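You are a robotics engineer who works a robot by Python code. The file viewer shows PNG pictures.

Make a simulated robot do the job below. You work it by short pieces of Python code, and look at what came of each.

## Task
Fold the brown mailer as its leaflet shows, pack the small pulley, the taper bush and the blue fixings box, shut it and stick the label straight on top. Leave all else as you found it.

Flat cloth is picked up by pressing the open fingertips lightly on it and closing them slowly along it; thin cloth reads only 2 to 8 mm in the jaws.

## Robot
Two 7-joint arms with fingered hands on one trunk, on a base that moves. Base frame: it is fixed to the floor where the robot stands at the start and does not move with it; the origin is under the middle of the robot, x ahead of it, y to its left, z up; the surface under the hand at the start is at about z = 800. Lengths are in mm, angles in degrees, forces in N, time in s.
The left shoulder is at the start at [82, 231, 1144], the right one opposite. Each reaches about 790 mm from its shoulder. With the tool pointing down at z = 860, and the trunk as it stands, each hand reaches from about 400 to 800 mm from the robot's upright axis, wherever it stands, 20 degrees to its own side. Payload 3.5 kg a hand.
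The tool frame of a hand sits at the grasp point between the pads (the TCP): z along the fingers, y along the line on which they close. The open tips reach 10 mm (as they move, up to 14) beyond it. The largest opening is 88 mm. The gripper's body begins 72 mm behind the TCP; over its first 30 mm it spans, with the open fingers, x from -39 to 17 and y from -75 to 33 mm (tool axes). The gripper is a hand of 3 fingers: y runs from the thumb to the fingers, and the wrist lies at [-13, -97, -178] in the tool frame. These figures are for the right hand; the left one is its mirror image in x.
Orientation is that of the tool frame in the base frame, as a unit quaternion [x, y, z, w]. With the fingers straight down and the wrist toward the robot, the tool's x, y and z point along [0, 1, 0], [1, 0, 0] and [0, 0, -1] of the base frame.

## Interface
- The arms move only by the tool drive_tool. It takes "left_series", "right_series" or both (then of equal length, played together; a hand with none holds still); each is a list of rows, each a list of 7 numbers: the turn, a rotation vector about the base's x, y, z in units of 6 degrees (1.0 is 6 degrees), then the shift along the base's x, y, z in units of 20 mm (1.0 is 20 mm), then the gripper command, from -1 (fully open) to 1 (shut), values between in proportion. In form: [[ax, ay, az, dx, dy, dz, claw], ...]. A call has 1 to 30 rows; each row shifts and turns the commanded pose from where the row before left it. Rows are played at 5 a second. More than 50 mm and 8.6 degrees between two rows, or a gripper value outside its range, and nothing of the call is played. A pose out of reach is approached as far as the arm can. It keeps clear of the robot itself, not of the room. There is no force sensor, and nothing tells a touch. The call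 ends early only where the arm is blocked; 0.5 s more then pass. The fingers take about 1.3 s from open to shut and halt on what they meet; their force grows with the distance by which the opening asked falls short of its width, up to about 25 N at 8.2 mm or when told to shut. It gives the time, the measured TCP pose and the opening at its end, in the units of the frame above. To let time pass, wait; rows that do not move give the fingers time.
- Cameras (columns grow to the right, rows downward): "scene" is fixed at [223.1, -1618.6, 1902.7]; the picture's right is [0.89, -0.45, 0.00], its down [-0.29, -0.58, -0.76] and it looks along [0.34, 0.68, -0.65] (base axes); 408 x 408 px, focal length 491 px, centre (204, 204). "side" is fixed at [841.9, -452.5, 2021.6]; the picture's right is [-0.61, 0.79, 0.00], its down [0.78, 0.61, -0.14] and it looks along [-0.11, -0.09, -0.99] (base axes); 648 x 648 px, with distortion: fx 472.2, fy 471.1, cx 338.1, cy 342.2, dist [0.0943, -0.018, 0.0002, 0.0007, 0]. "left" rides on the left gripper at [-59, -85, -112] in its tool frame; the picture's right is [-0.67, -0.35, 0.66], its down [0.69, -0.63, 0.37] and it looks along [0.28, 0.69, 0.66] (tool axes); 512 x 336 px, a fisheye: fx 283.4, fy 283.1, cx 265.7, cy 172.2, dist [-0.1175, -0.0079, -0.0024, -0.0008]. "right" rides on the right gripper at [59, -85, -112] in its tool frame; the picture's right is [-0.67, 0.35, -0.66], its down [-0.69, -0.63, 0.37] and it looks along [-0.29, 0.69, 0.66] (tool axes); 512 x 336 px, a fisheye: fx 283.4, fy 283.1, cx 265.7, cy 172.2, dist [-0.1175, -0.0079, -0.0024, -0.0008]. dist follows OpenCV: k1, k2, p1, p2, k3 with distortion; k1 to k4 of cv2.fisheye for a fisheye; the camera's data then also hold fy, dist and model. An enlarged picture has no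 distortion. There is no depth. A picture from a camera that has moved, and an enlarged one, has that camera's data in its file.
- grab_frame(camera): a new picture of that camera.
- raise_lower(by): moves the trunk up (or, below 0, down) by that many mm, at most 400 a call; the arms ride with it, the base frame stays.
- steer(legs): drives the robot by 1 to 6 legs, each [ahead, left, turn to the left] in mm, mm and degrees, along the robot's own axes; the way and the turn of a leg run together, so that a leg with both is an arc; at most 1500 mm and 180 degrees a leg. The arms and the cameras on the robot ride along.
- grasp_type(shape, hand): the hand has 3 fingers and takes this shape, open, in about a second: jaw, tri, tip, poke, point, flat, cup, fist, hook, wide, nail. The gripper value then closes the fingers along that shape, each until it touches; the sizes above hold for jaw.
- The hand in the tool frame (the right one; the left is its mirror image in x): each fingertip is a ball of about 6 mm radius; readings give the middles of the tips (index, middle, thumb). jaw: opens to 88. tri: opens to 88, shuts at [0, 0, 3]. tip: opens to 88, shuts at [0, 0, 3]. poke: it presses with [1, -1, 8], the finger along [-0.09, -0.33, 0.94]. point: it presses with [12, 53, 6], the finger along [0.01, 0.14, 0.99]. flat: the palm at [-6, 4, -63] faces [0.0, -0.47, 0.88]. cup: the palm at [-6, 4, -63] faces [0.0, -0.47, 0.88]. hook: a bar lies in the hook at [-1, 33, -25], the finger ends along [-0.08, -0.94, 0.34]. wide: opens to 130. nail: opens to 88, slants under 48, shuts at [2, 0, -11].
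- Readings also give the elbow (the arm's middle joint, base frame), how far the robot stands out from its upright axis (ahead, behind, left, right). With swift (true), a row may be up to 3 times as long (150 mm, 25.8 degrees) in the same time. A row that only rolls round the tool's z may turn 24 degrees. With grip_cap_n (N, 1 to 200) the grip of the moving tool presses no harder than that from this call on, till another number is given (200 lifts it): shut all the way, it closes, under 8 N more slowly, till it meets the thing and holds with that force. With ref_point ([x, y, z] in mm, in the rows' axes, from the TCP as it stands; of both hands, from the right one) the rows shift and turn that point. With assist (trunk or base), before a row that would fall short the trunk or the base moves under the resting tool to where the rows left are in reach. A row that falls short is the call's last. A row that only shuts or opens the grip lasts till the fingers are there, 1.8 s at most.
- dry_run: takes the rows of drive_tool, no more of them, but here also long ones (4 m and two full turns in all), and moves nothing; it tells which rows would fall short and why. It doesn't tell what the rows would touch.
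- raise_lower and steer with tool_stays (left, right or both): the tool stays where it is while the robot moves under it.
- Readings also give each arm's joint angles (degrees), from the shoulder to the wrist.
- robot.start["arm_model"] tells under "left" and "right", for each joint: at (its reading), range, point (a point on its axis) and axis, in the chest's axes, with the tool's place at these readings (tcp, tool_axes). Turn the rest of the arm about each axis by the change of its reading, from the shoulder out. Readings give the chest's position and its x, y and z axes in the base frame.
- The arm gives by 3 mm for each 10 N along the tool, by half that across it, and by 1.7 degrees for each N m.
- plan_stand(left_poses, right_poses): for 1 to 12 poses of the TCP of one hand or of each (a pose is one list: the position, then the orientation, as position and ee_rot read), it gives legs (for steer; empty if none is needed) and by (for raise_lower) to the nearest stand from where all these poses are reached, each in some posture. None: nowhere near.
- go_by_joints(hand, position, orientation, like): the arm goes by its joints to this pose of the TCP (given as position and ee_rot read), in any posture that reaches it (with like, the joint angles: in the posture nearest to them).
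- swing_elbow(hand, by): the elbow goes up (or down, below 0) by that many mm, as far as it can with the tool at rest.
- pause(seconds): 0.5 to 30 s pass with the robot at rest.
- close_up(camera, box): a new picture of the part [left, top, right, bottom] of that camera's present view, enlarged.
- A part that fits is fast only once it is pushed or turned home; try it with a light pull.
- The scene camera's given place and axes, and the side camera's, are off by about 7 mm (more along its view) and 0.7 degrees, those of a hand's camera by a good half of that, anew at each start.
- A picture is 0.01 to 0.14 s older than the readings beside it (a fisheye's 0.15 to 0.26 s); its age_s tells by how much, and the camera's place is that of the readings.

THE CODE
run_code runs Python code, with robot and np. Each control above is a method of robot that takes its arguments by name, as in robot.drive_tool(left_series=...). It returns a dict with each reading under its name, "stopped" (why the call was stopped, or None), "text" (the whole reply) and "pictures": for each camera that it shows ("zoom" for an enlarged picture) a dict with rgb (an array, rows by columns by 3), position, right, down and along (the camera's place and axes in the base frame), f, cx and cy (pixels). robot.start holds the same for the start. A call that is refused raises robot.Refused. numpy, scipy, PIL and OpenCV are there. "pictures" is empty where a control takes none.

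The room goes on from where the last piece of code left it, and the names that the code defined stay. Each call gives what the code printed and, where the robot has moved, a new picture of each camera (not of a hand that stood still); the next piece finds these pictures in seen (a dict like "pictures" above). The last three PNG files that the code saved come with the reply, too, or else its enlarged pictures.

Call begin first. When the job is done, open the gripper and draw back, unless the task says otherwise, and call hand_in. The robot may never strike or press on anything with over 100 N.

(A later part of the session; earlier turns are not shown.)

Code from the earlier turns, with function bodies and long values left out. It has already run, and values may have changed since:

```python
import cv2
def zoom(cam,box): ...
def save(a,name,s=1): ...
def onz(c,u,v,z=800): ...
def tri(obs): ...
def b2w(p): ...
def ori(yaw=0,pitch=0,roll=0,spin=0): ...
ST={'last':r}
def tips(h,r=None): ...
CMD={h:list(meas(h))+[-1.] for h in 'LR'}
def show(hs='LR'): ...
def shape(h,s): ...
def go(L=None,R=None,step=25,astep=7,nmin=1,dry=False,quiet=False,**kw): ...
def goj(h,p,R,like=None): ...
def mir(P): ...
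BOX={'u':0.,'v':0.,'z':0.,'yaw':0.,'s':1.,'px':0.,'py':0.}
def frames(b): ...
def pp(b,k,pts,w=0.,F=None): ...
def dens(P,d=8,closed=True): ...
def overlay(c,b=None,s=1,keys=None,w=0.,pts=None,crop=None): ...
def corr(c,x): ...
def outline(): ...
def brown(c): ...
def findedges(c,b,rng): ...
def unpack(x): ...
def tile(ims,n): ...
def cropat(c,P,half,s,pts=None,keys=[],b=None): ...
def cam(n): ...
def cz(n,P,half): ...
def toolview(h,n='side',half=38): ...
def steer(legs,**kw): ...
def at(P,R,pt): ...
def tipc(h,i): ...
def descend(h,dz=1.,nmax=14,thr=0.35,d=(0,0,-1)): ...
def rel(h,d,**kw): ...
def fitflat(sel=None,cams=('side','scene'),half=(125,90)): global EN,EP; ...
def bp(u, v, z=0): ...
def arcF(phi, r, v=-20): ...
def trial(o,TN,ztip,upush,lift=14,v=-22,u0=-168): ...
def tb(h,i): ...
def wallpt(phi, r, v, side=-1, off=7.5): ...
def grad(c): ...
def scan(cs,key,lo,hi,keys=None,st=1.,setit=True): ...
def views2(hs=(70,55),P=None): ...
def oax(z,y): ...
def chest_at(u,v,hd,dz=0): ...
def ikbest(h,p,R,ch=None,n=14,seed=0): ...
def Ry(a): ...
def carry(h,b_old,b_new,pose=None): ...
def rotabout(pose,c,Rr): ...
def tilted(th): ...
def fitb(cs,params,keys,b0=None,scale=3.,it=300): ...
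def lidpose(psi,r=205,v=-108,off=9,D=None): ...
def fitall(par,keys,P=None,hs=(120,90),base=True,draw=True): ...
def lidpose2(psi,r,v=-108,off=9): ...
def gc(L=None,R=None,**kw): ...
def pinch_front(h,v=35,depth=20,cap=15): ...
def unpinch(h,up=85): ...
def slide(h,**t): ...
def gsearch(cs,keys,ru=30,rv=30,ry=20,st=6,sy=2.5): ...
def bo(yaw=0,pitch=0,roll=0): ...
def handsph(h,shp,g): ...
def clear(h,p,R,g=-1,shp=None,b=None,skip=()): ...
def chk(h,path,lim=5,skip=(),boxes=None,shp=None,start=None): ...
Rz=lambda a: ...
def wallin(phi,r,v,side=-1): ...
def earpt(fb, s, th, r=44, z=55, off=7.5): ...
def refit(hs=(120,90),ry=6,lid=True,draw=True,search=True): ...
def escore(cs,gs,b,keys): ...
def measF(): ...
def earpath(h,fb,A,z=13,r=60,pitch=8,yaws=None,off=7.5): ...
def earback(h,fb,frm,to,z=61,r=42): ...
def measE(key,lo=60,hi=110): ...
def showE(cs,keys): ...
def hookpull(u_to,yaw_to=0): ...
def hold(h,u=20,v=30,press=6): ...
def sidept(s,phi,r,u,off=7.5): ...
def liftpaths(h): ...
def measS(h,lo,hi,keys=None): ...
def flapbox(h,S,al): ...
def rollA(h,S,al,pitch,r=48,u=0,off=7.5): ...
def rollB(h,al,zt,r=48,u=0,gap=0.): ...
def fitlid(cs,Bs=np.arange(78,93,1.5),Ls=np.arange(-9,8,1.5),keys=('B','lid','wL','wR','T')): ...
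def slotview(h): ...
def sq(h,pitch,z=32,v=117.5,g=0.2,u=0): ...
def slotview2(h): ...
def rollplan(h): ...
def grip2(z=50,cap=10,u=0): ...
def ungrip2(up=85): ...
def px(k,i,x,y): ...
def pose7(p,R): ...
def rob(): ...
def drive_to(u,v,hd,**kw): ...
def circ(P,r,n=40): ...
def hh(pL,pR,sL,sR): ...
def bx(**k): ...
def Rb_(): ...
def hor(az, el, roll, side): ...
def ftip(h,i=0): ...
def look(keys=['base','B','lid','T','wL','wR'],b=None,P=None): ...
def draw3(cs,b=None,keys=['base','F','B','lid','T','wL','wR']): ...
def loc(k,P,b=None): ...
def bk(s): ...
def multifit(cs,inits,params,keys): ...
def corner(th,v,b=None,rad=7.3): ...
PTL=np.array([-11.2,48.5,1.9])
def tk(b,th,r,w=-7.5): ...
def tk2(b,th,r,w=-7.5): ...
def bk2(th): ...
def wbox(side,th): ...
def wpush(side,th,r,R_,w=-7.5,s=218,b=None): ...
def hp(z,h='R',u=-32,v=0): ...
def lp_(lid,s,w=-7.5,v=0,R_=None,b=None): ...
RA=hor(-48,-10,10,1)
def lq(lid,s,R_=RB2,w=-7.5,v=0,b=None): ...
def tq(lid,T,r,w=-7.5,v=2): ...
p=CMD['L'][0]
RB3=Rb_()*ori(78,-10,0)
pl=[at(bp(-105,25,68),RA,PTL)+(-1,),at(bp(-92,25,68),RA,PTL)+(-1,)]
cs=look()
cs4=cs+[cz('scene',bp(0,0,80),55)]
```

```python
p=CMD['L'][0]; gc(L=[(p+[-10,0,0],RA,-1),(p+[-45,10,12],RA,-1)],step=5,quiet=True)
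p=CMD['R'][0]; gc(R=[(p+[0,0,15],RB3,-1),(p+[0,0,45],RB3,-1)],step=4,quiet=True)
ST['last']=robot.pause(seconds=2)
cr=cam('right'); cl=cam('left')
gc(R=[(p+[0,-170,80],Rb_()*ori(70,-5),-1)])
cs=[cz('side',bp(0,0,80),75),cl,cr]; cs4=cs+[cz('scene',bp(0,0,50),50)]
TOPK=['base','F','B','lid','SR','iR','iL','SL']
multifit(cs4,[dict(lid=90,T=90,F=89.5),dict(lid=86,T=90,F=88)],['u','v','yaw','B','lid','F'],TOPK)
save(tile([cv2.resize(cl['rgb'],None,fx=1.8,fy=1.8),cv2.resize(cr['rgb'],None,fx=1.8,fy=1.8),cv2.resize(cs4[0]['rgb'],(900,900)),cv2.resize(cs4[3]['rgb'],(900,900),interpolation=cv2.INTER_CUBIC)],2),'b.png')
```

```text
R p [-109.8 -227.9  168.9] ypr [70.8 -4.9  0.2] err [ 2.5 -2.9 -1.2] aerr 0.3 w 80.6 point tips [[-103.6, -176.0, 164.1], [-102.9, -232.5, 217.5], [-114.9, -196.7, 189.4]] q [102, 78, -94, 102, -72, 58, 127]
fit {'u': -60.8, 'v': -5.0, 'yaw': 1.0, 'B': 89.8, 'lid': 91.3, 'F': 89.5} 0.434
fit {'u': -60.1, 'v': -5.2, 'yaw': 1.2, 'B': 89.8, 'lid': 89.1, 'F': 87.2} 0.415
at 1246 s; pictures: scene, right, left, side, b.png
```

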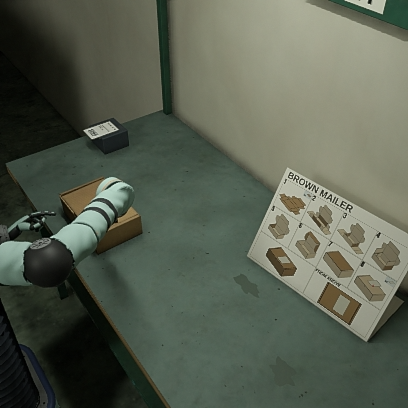

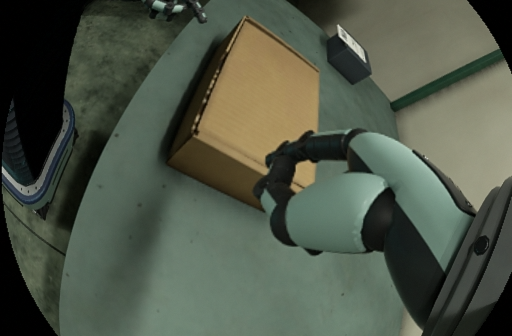

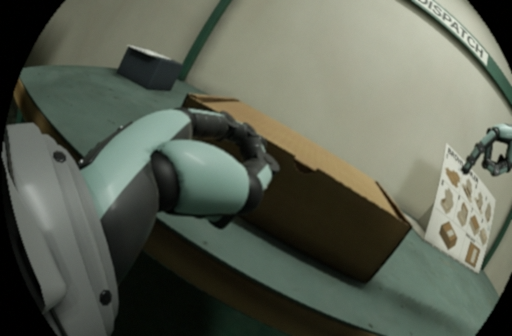

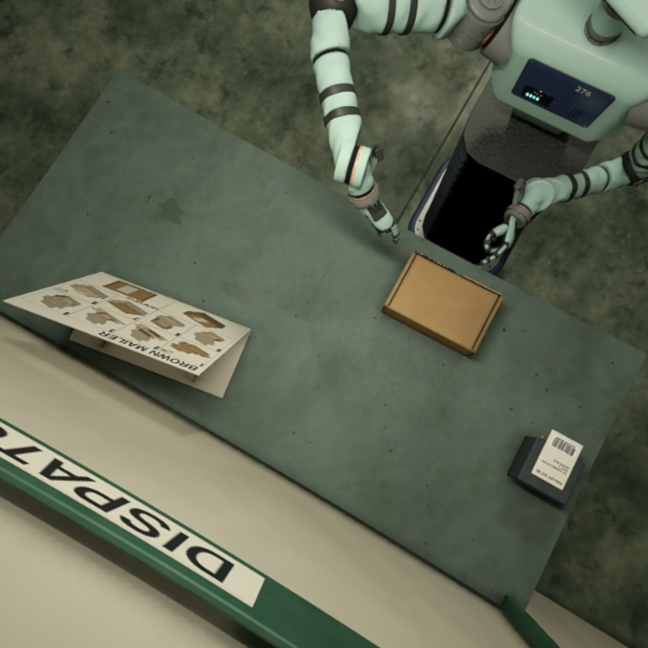

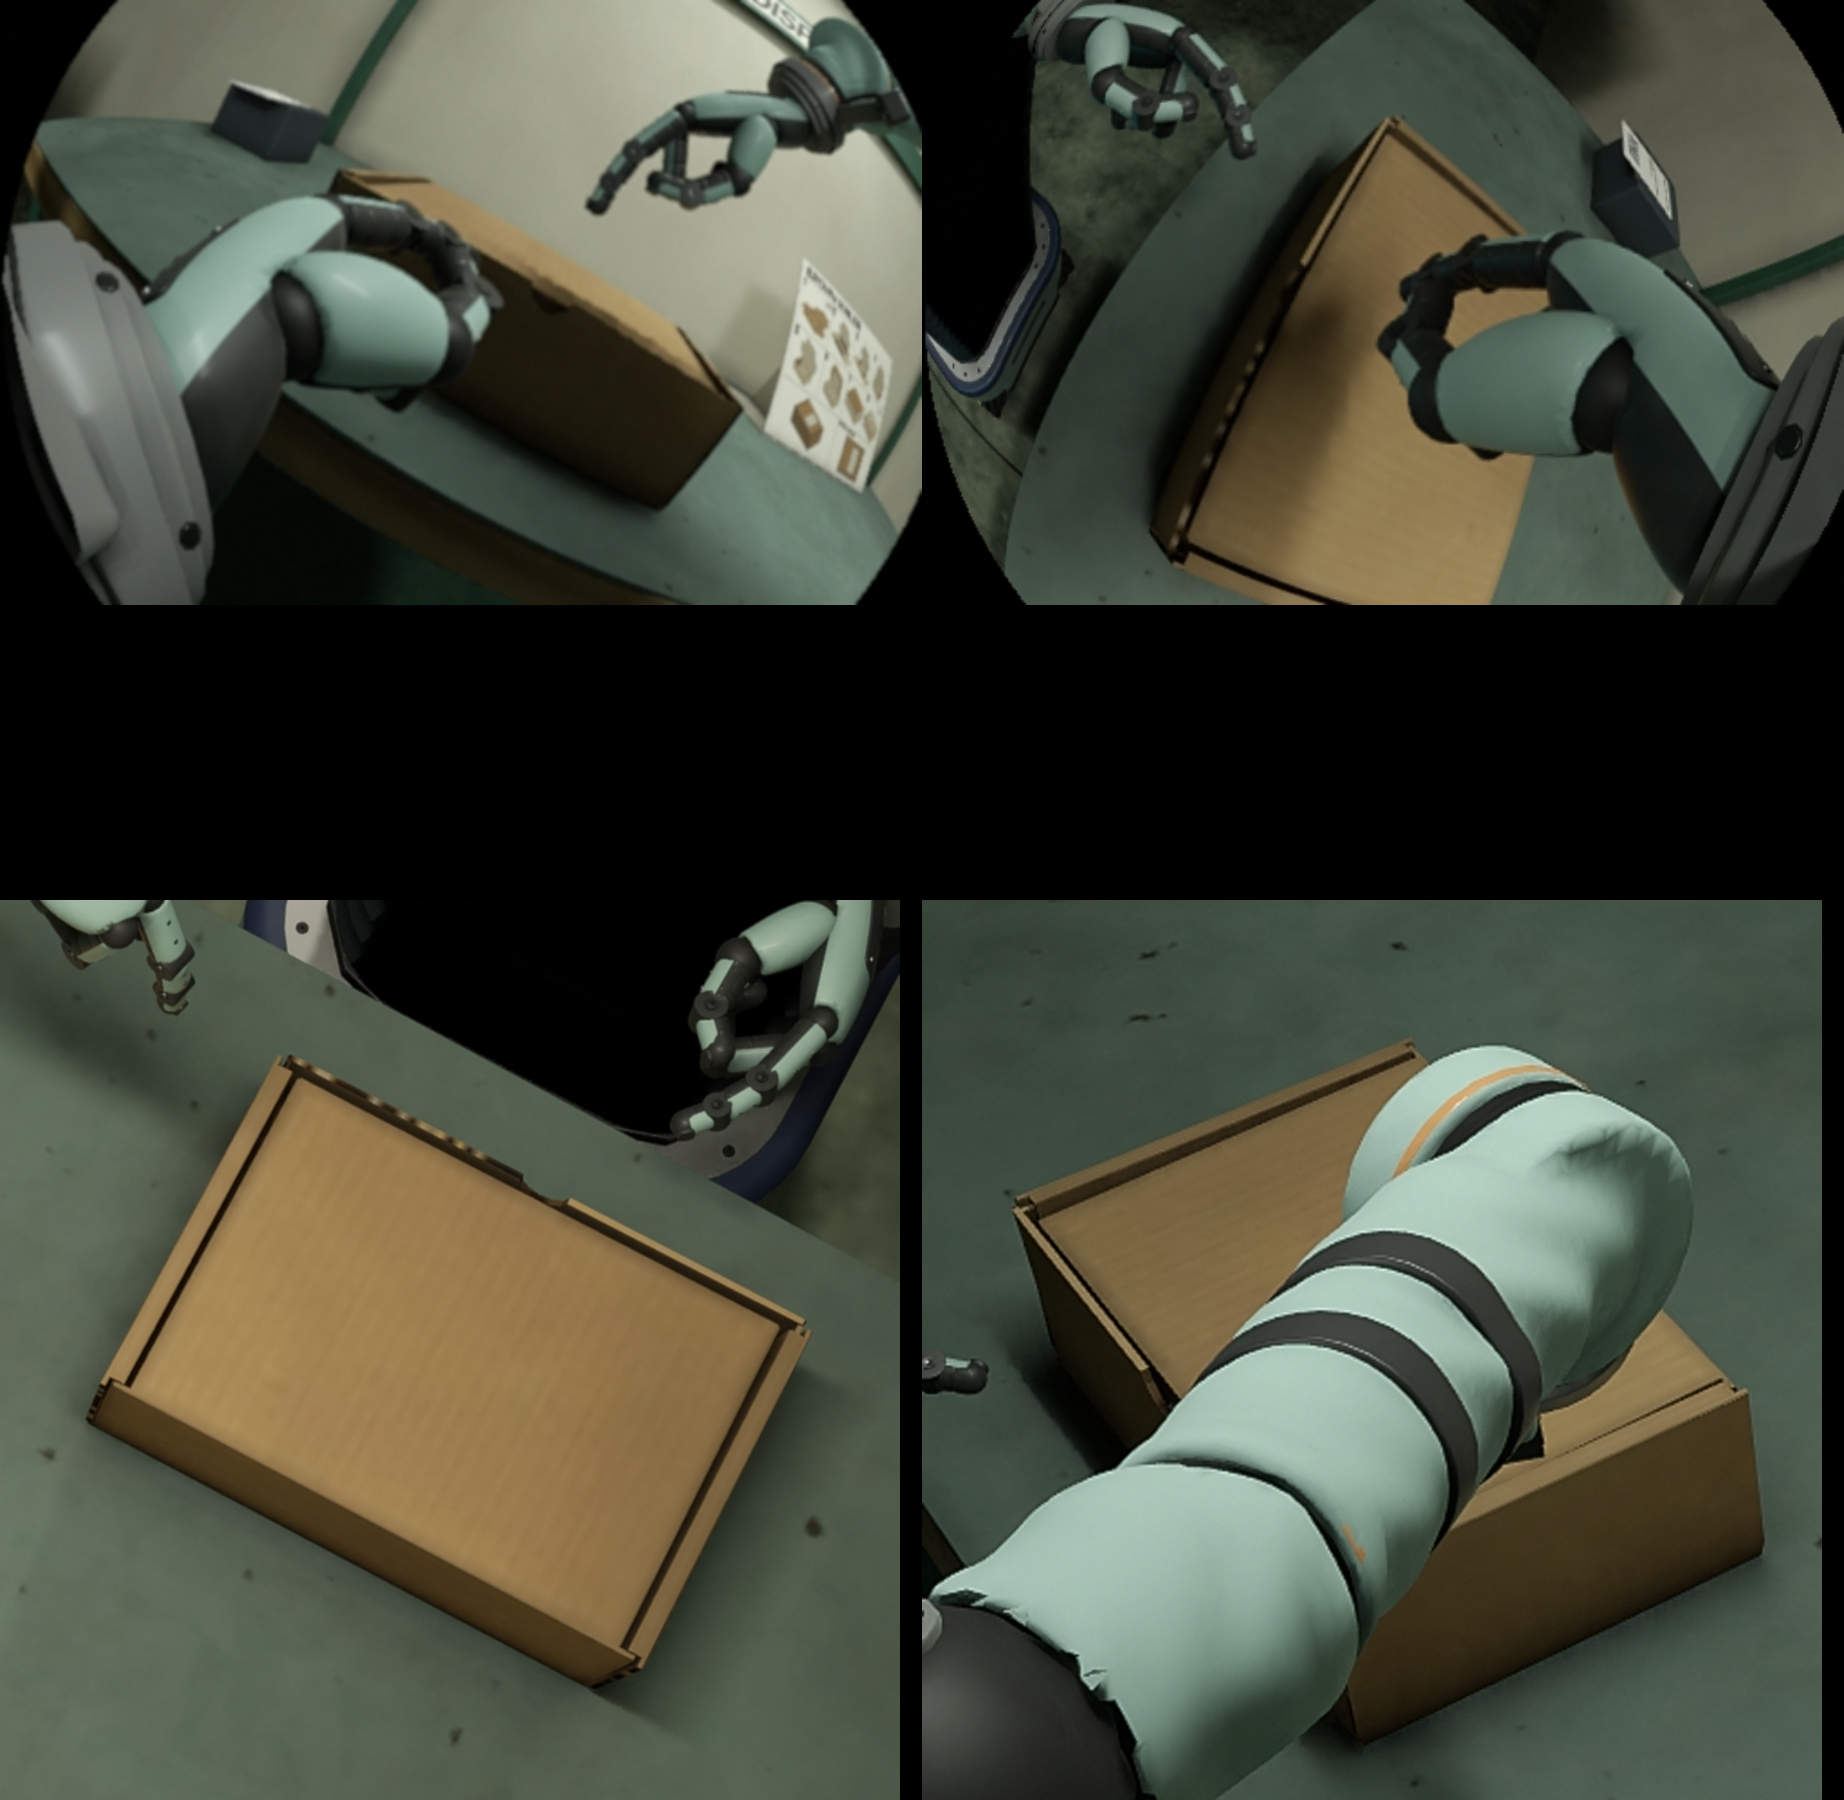

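```python
LS=cz('side',(105,405,70),38); LC=cz('scene',(105,405,60),28)
z1=zoom('scene',[310,270,372,332]); z2=zoom('scene',[346,260,404,318])
f=lambda a: cv2.resize(a,(800,800),interpolation=cv2.INTER_CUBIC)
save(tile([f(LS['rgb']),f(LC['rgb'])],2),'a.png'); save(tile([f(z1['rgb']),f(z2['rgb'])],2),'b.png')
```

```text
at 1246 s; pictures: a.png, b.png
```

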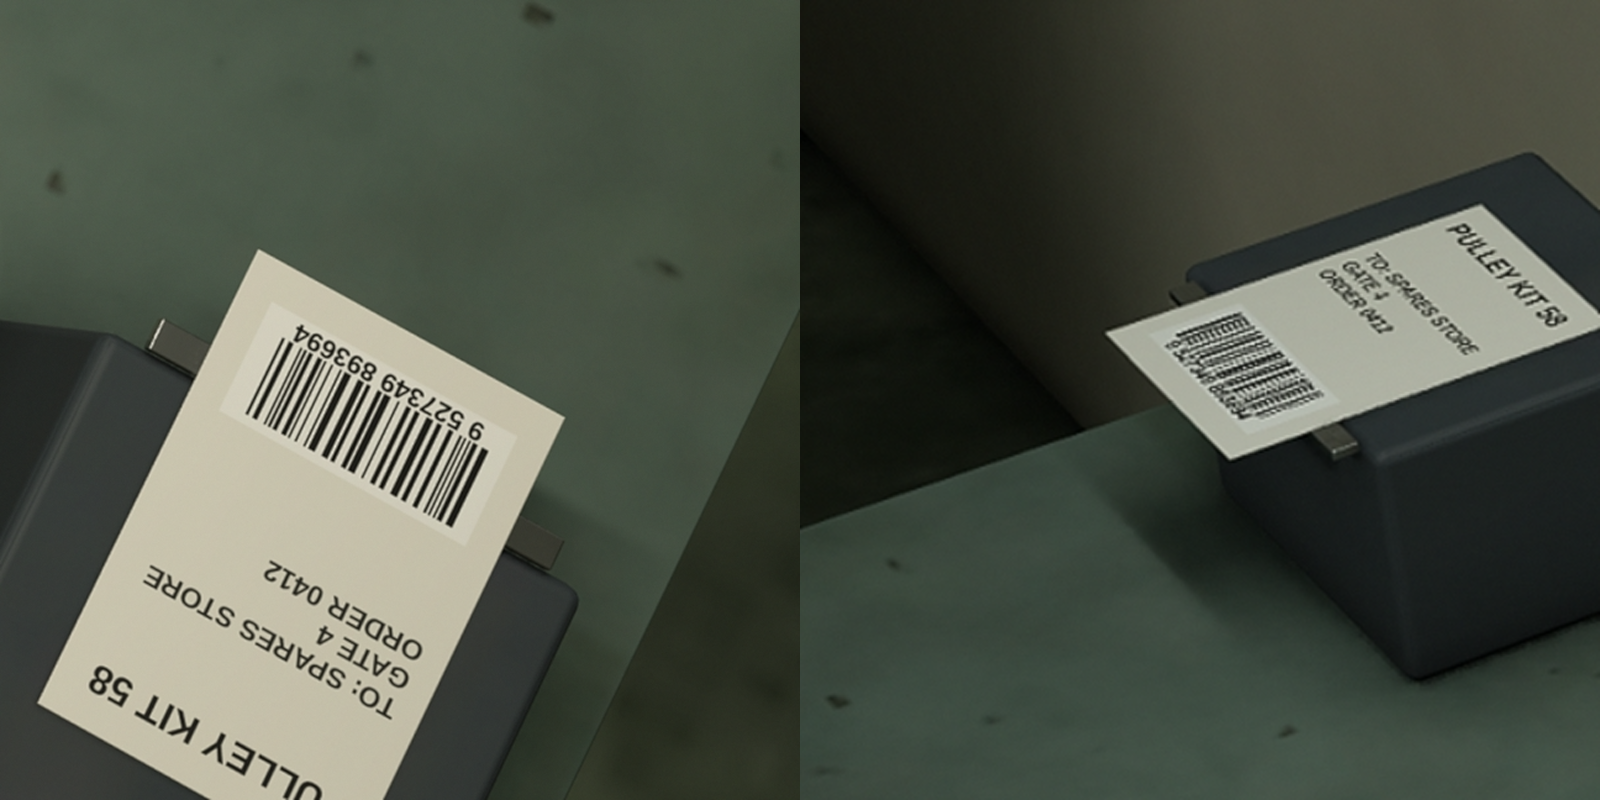

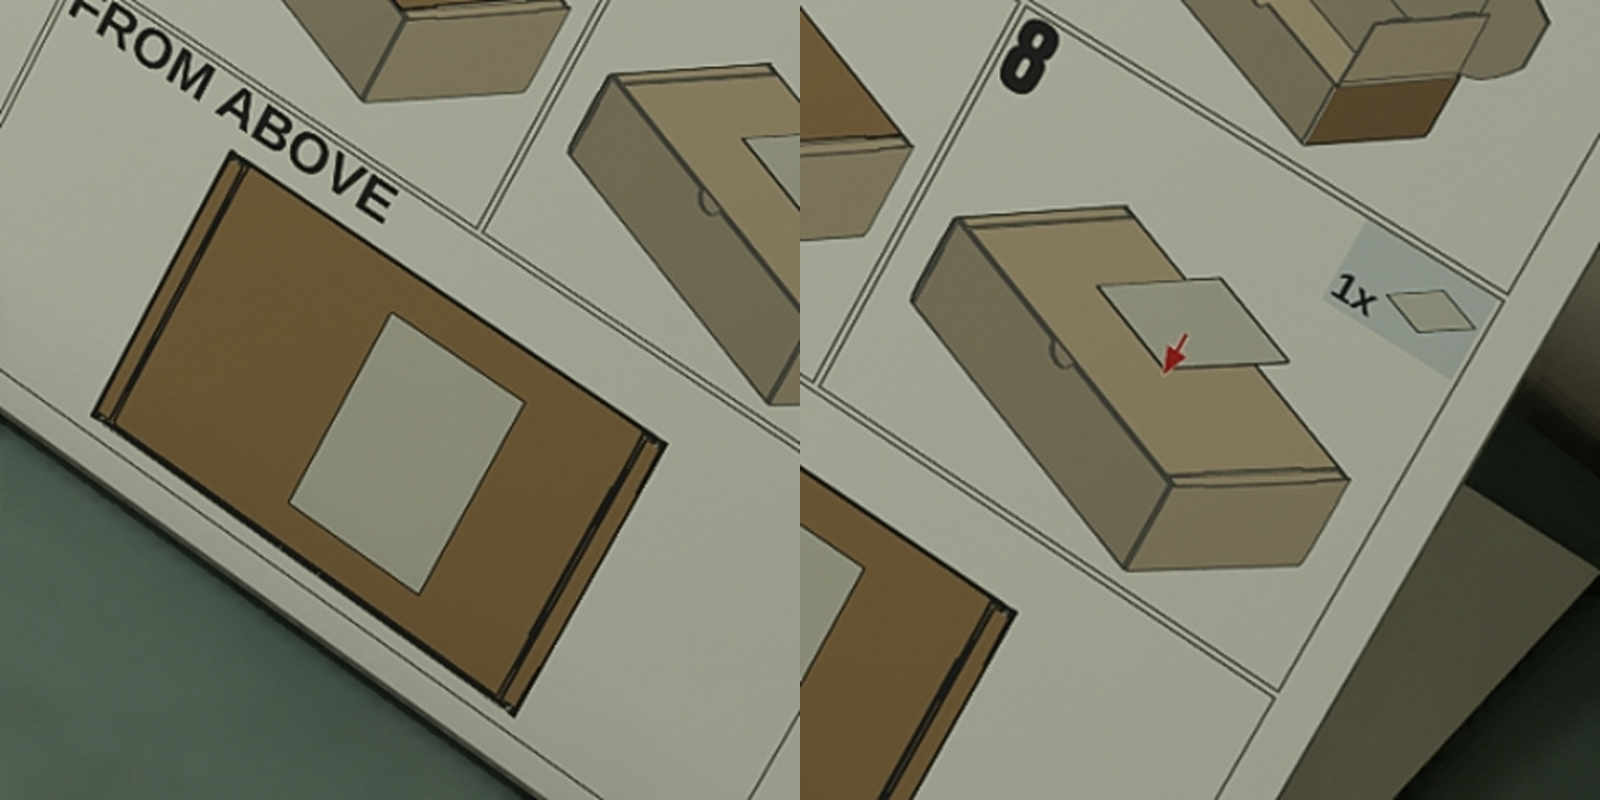

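```python
Hm=cv2.getPerspectiveTransform(np.float32([[232,151],[667,445],[514,716],[92,415]]),np.float32([[79.5,124],[79.5,-124],[-79.5,-124],[-79.5,124]]))
T_=cv2.perspectiveTransform(np.float32([[[392,313],[525,403],[419,595],[289,502]]]),Hm)[0]; print(T_.round(1),T_.mean(0))
def q(c,x,y,o=0): s=c['rgb'].shape[0]/800; return (c,(x-o+0.5)*s-0.5,(y+0.5)*s-0.5)
FR,e=tri([q(LS,259,250),q(LC,1231,460,800)]);print('FR',FR,e)
FL,e=tri([q(LS,565,417),q(LC,1105,331,800)]);print('FL',FL,e)
zl=(FR[2]+FL[2])/2
BR=onz(*q(LS,38,703),zl); BL=onz(*q(LC,1482,205,800),zl); print('BR',BR,'BL',BL)
print('w',np.linalg.norm(FR-FL),'l',np.linalg.norm(BR-FR),'az long',np.degrees(np.arctan2(*(BR-FR)[1::-1])),'az short',np.degrees(np.arctan2(*(FL-FR)[1::-1])))
print('bar R',tri([q(LS,163,319),q(LC,1332,452,800)]),'bar L',tri([q(LS,564,540),q(LC,1170,289,800)]))
print('body top FR',tri([q(LS,110,336),q(LC,1380,456,800)]),'FL',tri([q(LS,577,598),q(LC,1188,270,800)]),'foot',onz(*q(LC,1415,680,800),0))
LS2=cz('side',(140,405,70),45); LC2=cz('scene',(140,405,60),32)
save(tile([f(LS2['rgb']),f(LC2['rgb'])],2),'a.png')
```

```text
[[ 56.4  17.9]
 [ 56.6 -57.6]
 [-56.7 -57.8]
 [-56.2  18. ]] [  0.  -19.9]
FR [ 91.6 359.   73.8] [0.9225446623010429, 0.9225446623011299]
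FL [ 91.3 434.2  75.1] [0.5780770479453847, 0.5780770479453403]
BR [204.3 359.5  74.4] BL [205.4 433.4  74.4]
w 75.25196291060863 l 112.71392104369995 az long 0.2422197033613172 az short 90.22522537678756
bar R (array([115.5, 347.2,  73.3]), [0.5743721892023383, 0.574372189202163]) bar L (array([115.7, 446. ,  73.6]), [0.7776589949439475, 0.777658994944046])
body top FR (array([124.9, 338.4,  73.3]), [0.7916867749163318, 0.7916867749162723]) FL (array([125.2, 455. ,  71.6]), [0.589574894450724, 0.5895748944506292]) foot [125.9 339.2   0. ]
at 1246 s; pictures: a.png
```

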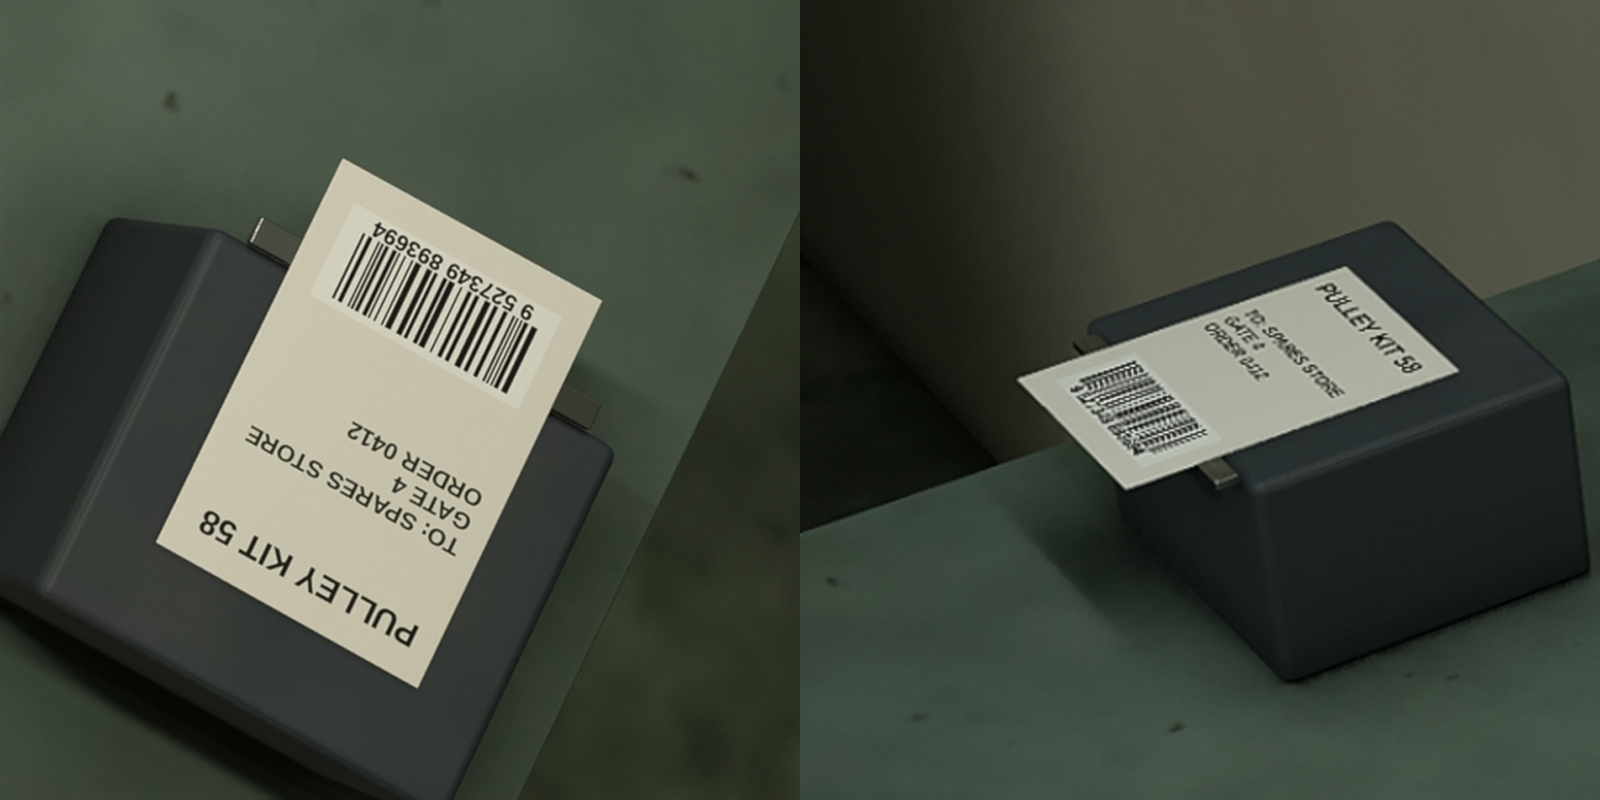

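```python
LAB0=np.array([91.4,396.6,74.4])
RL=ori(0.2,62); PIN=np.array([1.0,0,3.])
pg=at(LAB0+[14.5,0,0],RL,PIN)
N,P,r=handsph('L','jaw',1.0); Q=pg[0]+RL.apply(P); print({n:round(float((Q[:,2]-r)[np.array(N)==n].min())) for n in set(N)})
for ax in [(-570,100,0),(-600,60,0),(-560,160,0)]:
    print(ax,ikbest('L',pg[0],RL,chest_at(*ax),n=12))
for ax in [(-622,-16,0),(-640,-60,0),(-660,-120,0),(-600,60,0)]:
  for pit in (62,72):
    R_=ori(1,pit); print(ax,pit,ikbest('L',at(bp(-42,-20,93),R_,PIN)[0],R_,chest_at(*ax),n=12))
```

```text
{'flange': 46, 'wrist': 24, 'cam': 27, 'mdtip': 74, 'ix1': 92, 'palm': 73, 'camarm': 45, 'md1': 104, 'th2': 65, 'ixtip': 74, 'th1': 61, 'thtip': 63, 'md2': 83, 'ix2': 77}
(-570, 100, 0) [(52, [27, 29, -10, 86, -63, -17, 101]), (48, [33, 45, -32, 86, -56, -37, 124]), (42, [26, 19, 2, 86, -44, -6, 64]), (41, [77, 61, -106, 87, 113, 80, -56])]
(-600, 60, 0) [(59, [33, 36, -14, 75, 91, 17, -61]), (47, [32, 32, -8, 75, -87, -12, 125]), (45, [32, 22, 4, 75, 17, 1, 3]), (44, [74, 60, -103, 76, 112, 70, -46])]
(-560, 160, 0) [(54, [33, 38, -32, 90, -51, -42, 113]), (50, [73, 56, -97, 92, 114, 83, -69]), (47, [27, 24, -14, 90, -57, -25, 93]), (43, [43, 49, -51, 91, -41, -57, 129])]
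(-622, -16, 0) 62 [(39, [60, 23, -81, 105, 92, 119, -127]), (38, [37, 15, -59, 105, -39, -88, 104]), (33, [31, 10, -53, 105, -48, -78, 97]), (11, [11, -12, -34, 104, 82, 41, -123])]
(-622, -16, 0) 72 [(42, [47, 19, -72, 99, 79, 102, -120]), (38, [38, 15, -63, 99, -51, -89, 115]), (36, [34, 13, -58, 99, -58, -82, 112]), (22, [18, -1, -41, 98, 66, 54, -106])]
(-640, -60, 0) 62 [(36, [29, 16, -48, 108, -46, -73, 96]), (36, [37, 22, -56, 108, -37, -84, 105]), (35, [65, 32, -86, 109, 96, 119, -120]), (11, [9, -12, -25, 107, 92, 31, -127])]
(-640, -60, 0) 72 [(42, [33, 19, -55, 102, -57, -78, 112]), (42, [37, 22, -60, 102, -50, -85, 117]), (41, [51, 28, -75, 103, 83, 105, -115]), (26, [17, 3, -36, 101, 71, 48, -103])]
(-660, -120, 0) 62 [(33, [27, 24, -42, 111, -44, -66, 96]), (33, [36, 32, -53, 111, -35, -79, 108]), (32, [69, 43, -92, 112, 102, 117, -109]), (23, [13, 0, -22, 110, -58, -34, 68])]
(-660, -120, 0) 72 [(39, [31, 28, -50, 105, -56, -72, 115]), (39, [36, 32, -57, 105, -49, -80, 120]), (38, [56, 40, -81, 106, 87, 107, -108]), (31, [16, 8, -29, 104, 77, 41, -99])]
(-600, 60, 0) 62 [(30, [54, 7, -75, 95, 87, 114, -132]), (25, [40, 2, -63, 94, -41, -93, 106]), (22, [34, -1, -58, 94, -50, -85, 101]), (7, [16, -16, -43, 93, 71, 55, -121])]
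(-600, 60, 0) 72 [(27, [44, 4, -70, 88, 73, 99, -122]), (26, [41, 3, -67, 88, -51, -94, 116]), (24, [37, 1, -63, 88, -58, -89, 113]), (13, [22, -10, -48, 88, 59, 65, -109])]
at 1246 s; pictures: none, as the robot has not moved
```

```python
gc(R=(np.array([-150,-360,190.]),ori(55,-3),-1))
gc(L=[(np.array([-235,30,140.]),RA,-1),(np.array([-150,170,170.]),ori(0,62,-40),-1)])
gc(L=[(np.array([-90,230,170.]),RL,-1)])
shape('L','jaw')
drive_to(-560,150,0); show('LR')
```

```text
R p [-146.7 -363.2  188.7] ypr [54.8 -2.9  0.1] err [ 3.3 -3.2 -1.3] aerr 0.3 w 80.6 point tips [[-126.3, -314.8, 185.7], [-142.4, -370.8, 237.2], [-143.3, -332.3, 210.1]] q [102, 101, -96, 106, -70, 60, 124]
L p [-149.8  169.9  169.7] ypr [ -0.   61.8 -39.9] err [ 0.2 -0.1 -0.3] aerr 0.2 w 80.7 point tips [[-131.3, 160.4, 220.4], [-180.2, 206.9, 179.5], [-161.8, 172.8, 205.6]] q [2, 44, -9, 127, -70, -1, 131]
L p [-90.8 229.7 169.2] ypr [ 0.  62.   0.3] err [-0.8 -0.3 -0.8] aerr 0.2 w 80.7 point tips [[-65.5, 217.5, 216.2], [-135.8, 237.6, 186.6], [-98.8, 214.0, 202.9]] q [19, 56, -29, 130, -25, -62, 102]
robot at [-561.1  149.2] 0.09999999999999964 None []
L p [-28.2 397.9 168.6] ypr [ 0.2 61.8  0. ] err [0. 0. 0.] aerr 0.0 w 86.7 jaw tips [[-3.1, 393.2, 209.5], [-2.4, 407.3, 210.1], [-51.1, 397.7, 123.7]] q [19, 56, -29, 130, -25, -62, 102]
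R p [ -84.5 -194.   187.8] ypr [54.9 -2.9  0. ] err [0. 0. 0.] aerr 0.0 w 80.6 point tips [[-64.2, -145.6, 184.7], [-80.2, -201.5, 236.4], [-81.2, -163.1, 209.1]] q [102, 100, -97, 106, -69, 59, 124]
at 1256 s; pictures: scene, right, left, side
```

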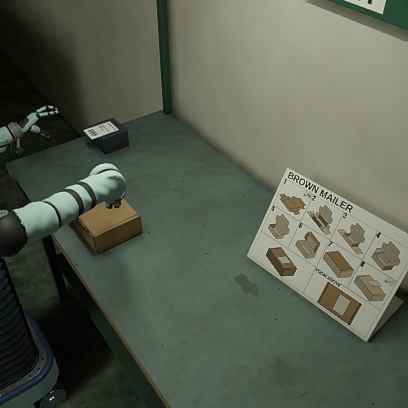

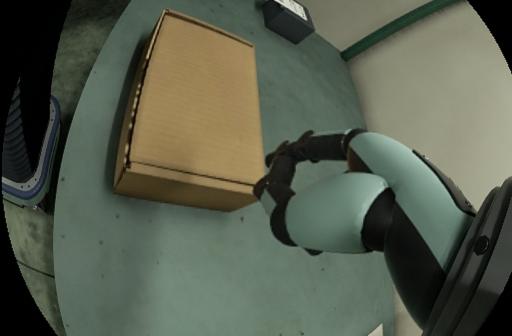

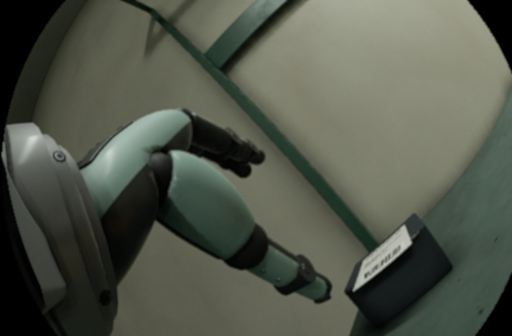

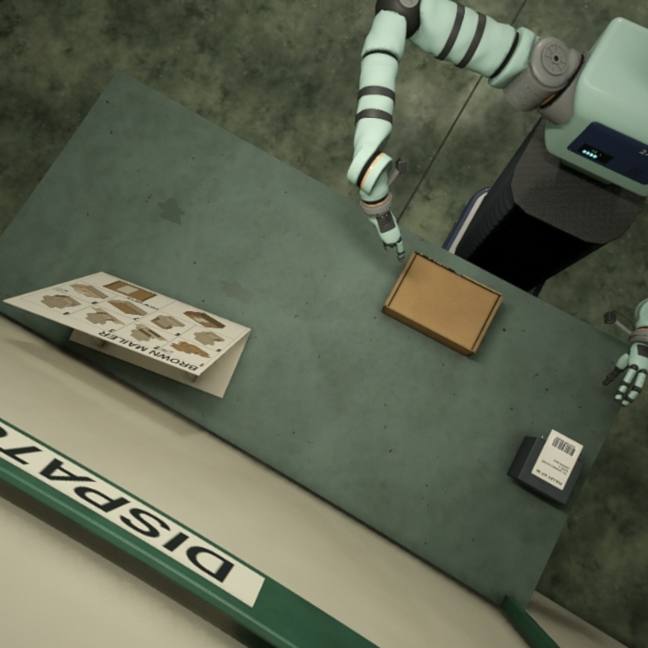

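```python
g=0.15
gc(L=[at(LAB0+[-45,0,25],RL,PIN)+(g,),at(LAB0+[-32,0,0],RL,PIN)+(g,)],step=12,R=[(np.array([-100,-300,190.]),ori(55,-3),-1)]*2)
print('elbow',b2w(ST['last']['left_elbow']))
cl=cam('left'); LC_=np.array([FR,FL,BL,BR]); LC_[:,2]=74.4
save(tile([overlay(cl,s=2.2,keys=[],pts=np.vstack([LC_,tips('L')])),cv2.resize(cz('scene',(0,400,60),55)['rgb'],(740,740),interpolation=cv2.INTER_CUBIC)],2),'a.png')
```

```text
L p [ 55.9 393.9  76.3] ypr [ 0.1 61.9  0.2] err [-0.8 -1.7  0.5] aerr 0.1 w 36.8 jaw tips [[70.1, 389.5, 97.3], [70.0, 403.1, 97.1], [46.6, 394.2, 52.7]] q [27, 44, -36, 101, -48, -49, 117]
R p [-101.  -301.7  190.4] ypr [54.9 -2.9  0.2] err [-1.  -1.7  0.4] aerr 0.2 w 80.6 point tips [[-80.8, -253.3, 187.4], [-96.7, -309.3, 238.9], [-97.8, -270.9, 211.8]] q [96, 106, -96, 93, -63, 71, 99]
elbow [-378.7  576.5  110.6]
at 1259 s; pictures: scene, right, left, side
```

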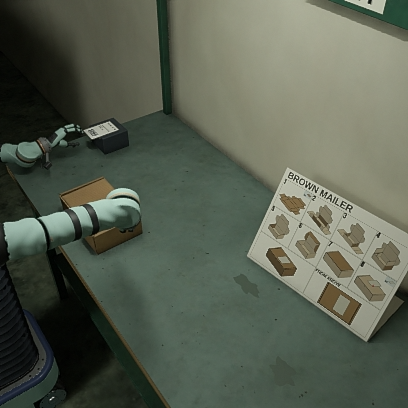

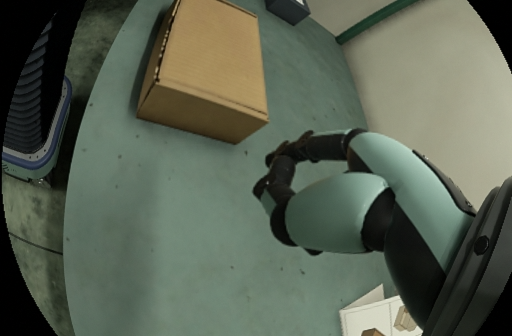

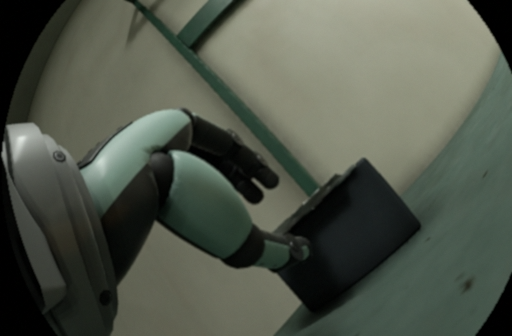

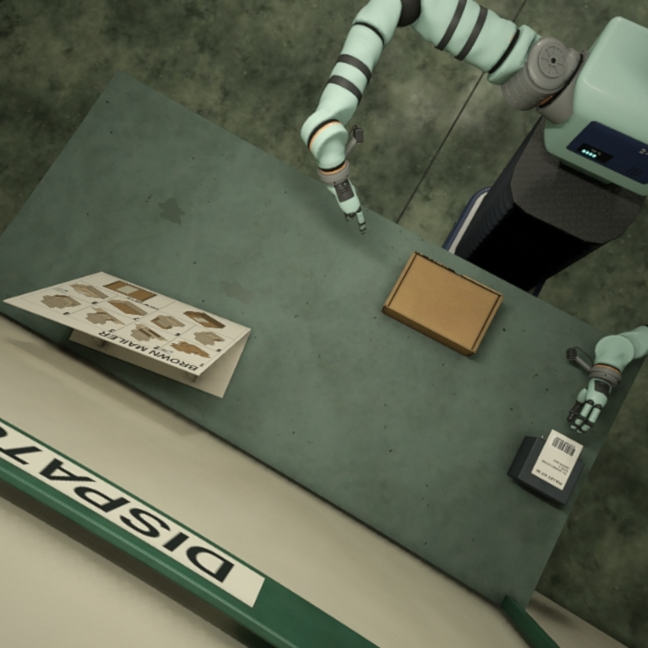

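```python
cl=cam('left'); cs_=cz('scene',(30,400,60),45)
im1=overlay(cl,s=4,keys=[],pts=np.vstack([LC_,tips('L')]))[450:1250,850:1750]
save(im1,'c.png'); save(overlay(cs_,s=2,keys=[],pts=np.vstack([LC_,tips('L')])),'d.png')
```

```text
at 1259 s; pictures: c.png, d.png
```

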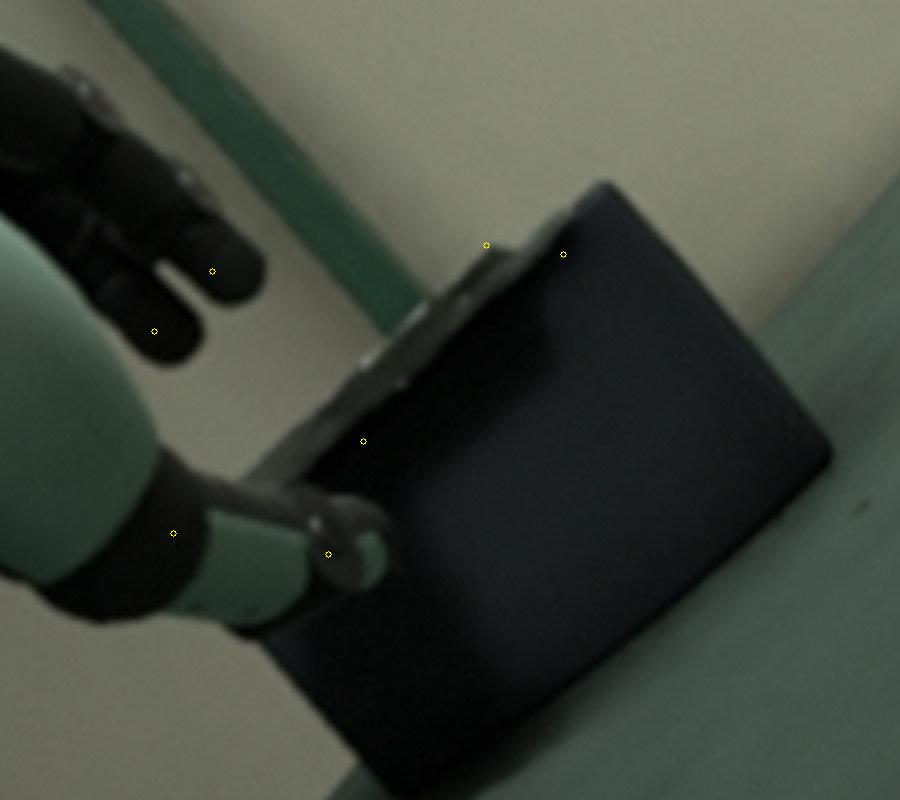

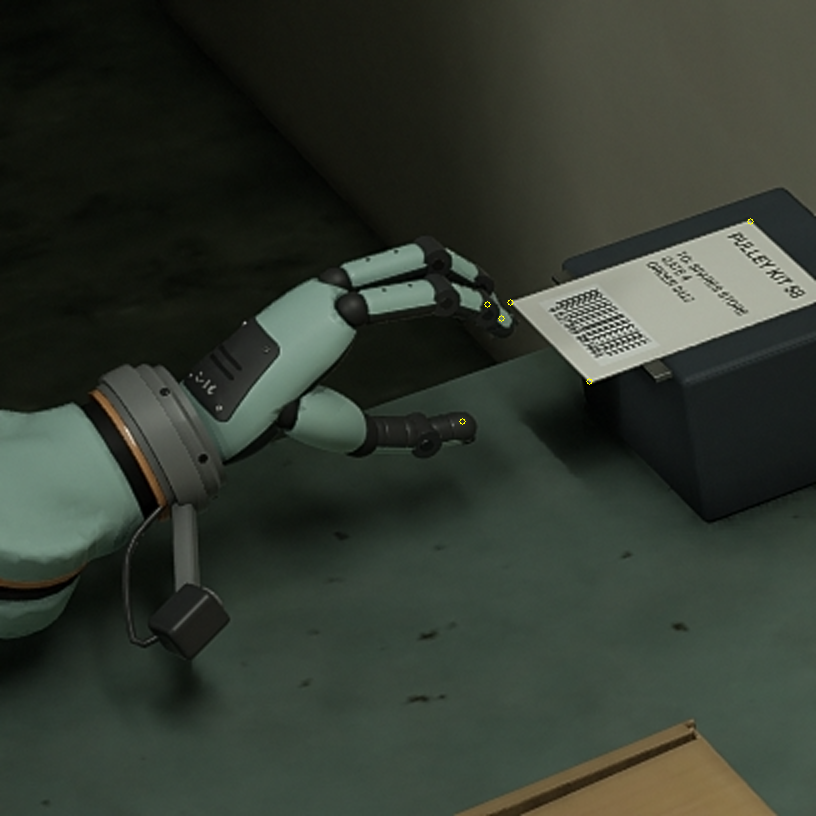

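```python
PG=LAB0+[15,1.2,-0.3]
gc(L=[at(PG+[-15,0,0],RL,PIN)+(g,),at(PG,RL,PIN)+(g,)],step=6)
go(L=at(PG,RL,PIN)+(0.7,),nmin=4)
cs1=cz('scene',(110,400,70),22)
go(L=at(PG,RL,PIN)+(1,),grip_cap_n=8)
cs2=cz('scene',(110,400,70),22); cl=cam('left')
save(tile([cv2.resize(cs1['rgb'],(700,700),interpolation=cv2.INTER_CUBIC),cv2.resize(cs2['rgb'],(700,700),interpolation=cv2.INTER_CUBIC)],2),'a.png')
```

```text
L p [103.  395.5  76.7] ypr [-0.1 61.7  0.3] err [-0.7 -1.2  1.2] aerr 0.3 w 37.0 jaw tips [[117.2, 391.1, 97.7], [117.2, 404.7, 97.5], [93.6, 395.9, 53.1]] q [34, 41, -36, 90, -51, -44, 119]
L p [103.  395.5  76.7] ypr [-0.1 61.7  0.3] err [-0.7 -1.2  1.2] aerr 0.3 w 13.7 jaw tips [[109.3, 390.7, 84.2], [111.7, 404.2, 85.1], [98.8, 394.3, 70.0]] q [34, 41, -36, 90, -51, -44, 119]
L p [102.9 395.7  75.9] ypr [-0.  62.1  0.2] err [-0.8 -1.1  0.4] aerr 0.1 w 1.0 jaw tips [[107.9, 391.6, 78.8], [108.7, 404.7, 80.4], [101.9, 395.8, 70.5]] q [34, 41, -36, 90, -51, -44, 119]
at 1265 s; pictures: scene, left, side, a.png
```

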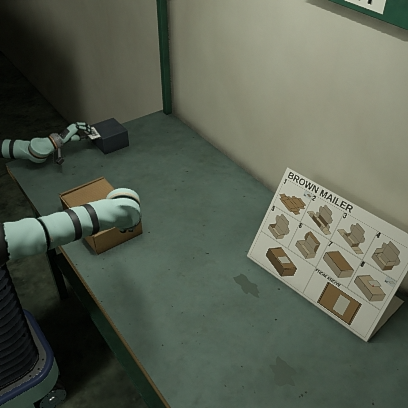

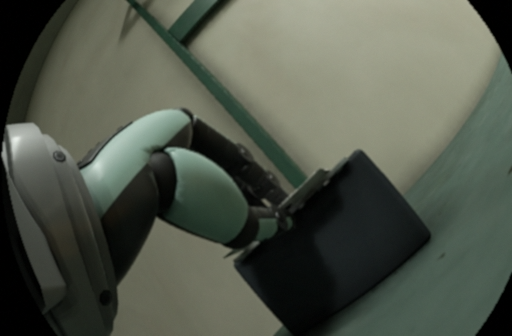

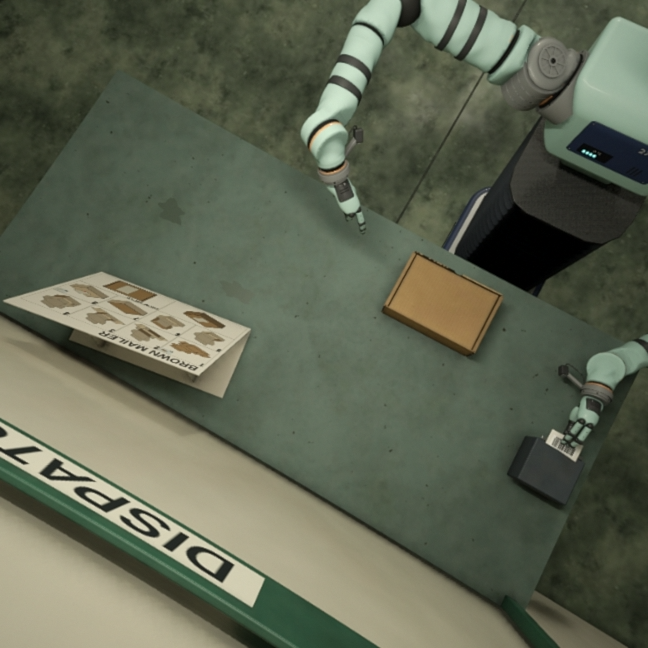

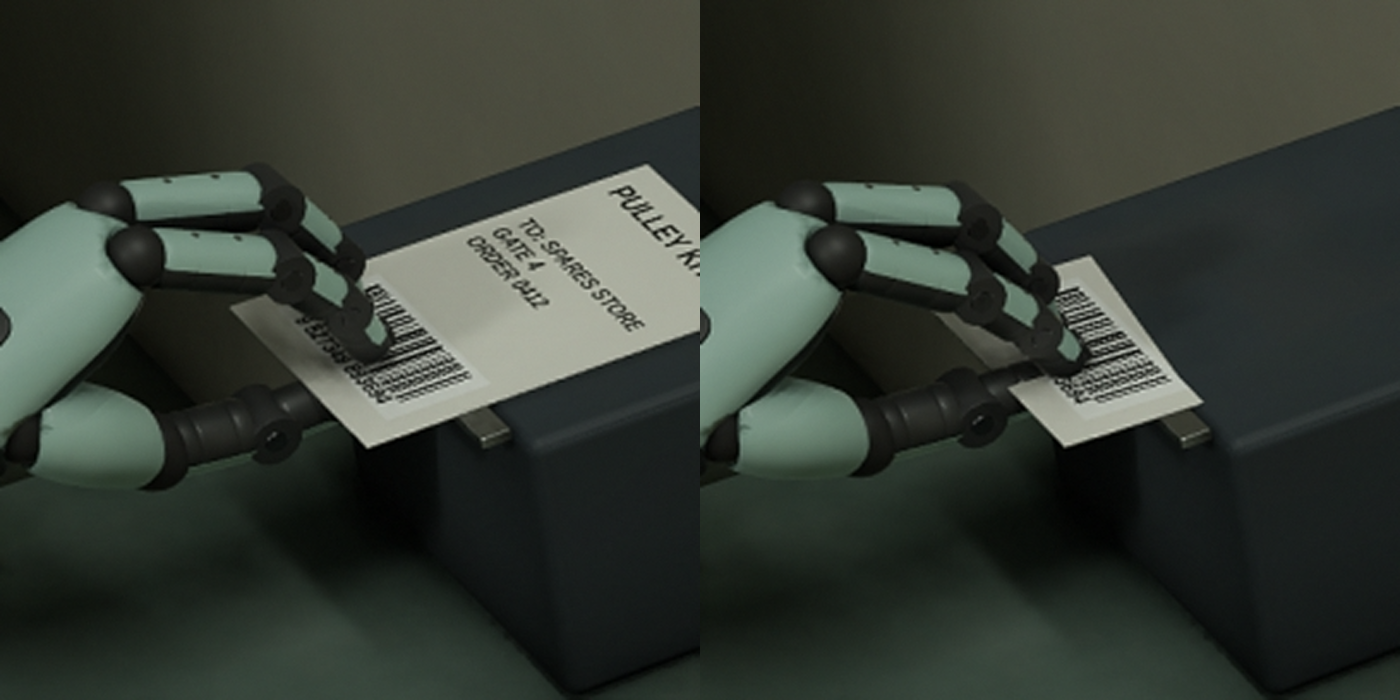

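```python
go(L=[at(PG+[-3,0,6],RL,PIN)+(1,),at(PG+[-8,0,14],RL,PIN)+(1,)],step=2)
cs1=cz('scene',(125,400,75),28); cd=cz('side',(150,400,75),45)
save(tile([cv2.resize(cs1['rgb'],(700,700),interpolation=cv2.INTER_CUBIC),cv2.resize(cd['rgb'],(700,700),interpolation=cv2.INTER_CUBIC)],2),'a.png')
```

```text
L p [ 94.  395.4  91.6] ypr [ 0.1 61.9  0.2] err [-1.8 -1.4  2.1] aerr 0.1 w 0.0 jaw tips [[97.8, 389.1, 93.4], [99.0, 403.9, 94.0], [94.0, 394.2, 86.1]] q [33, 43, -36, 94, -46, -46, 116]
at 1267 s; pictures: scene, left, side, a.png
```

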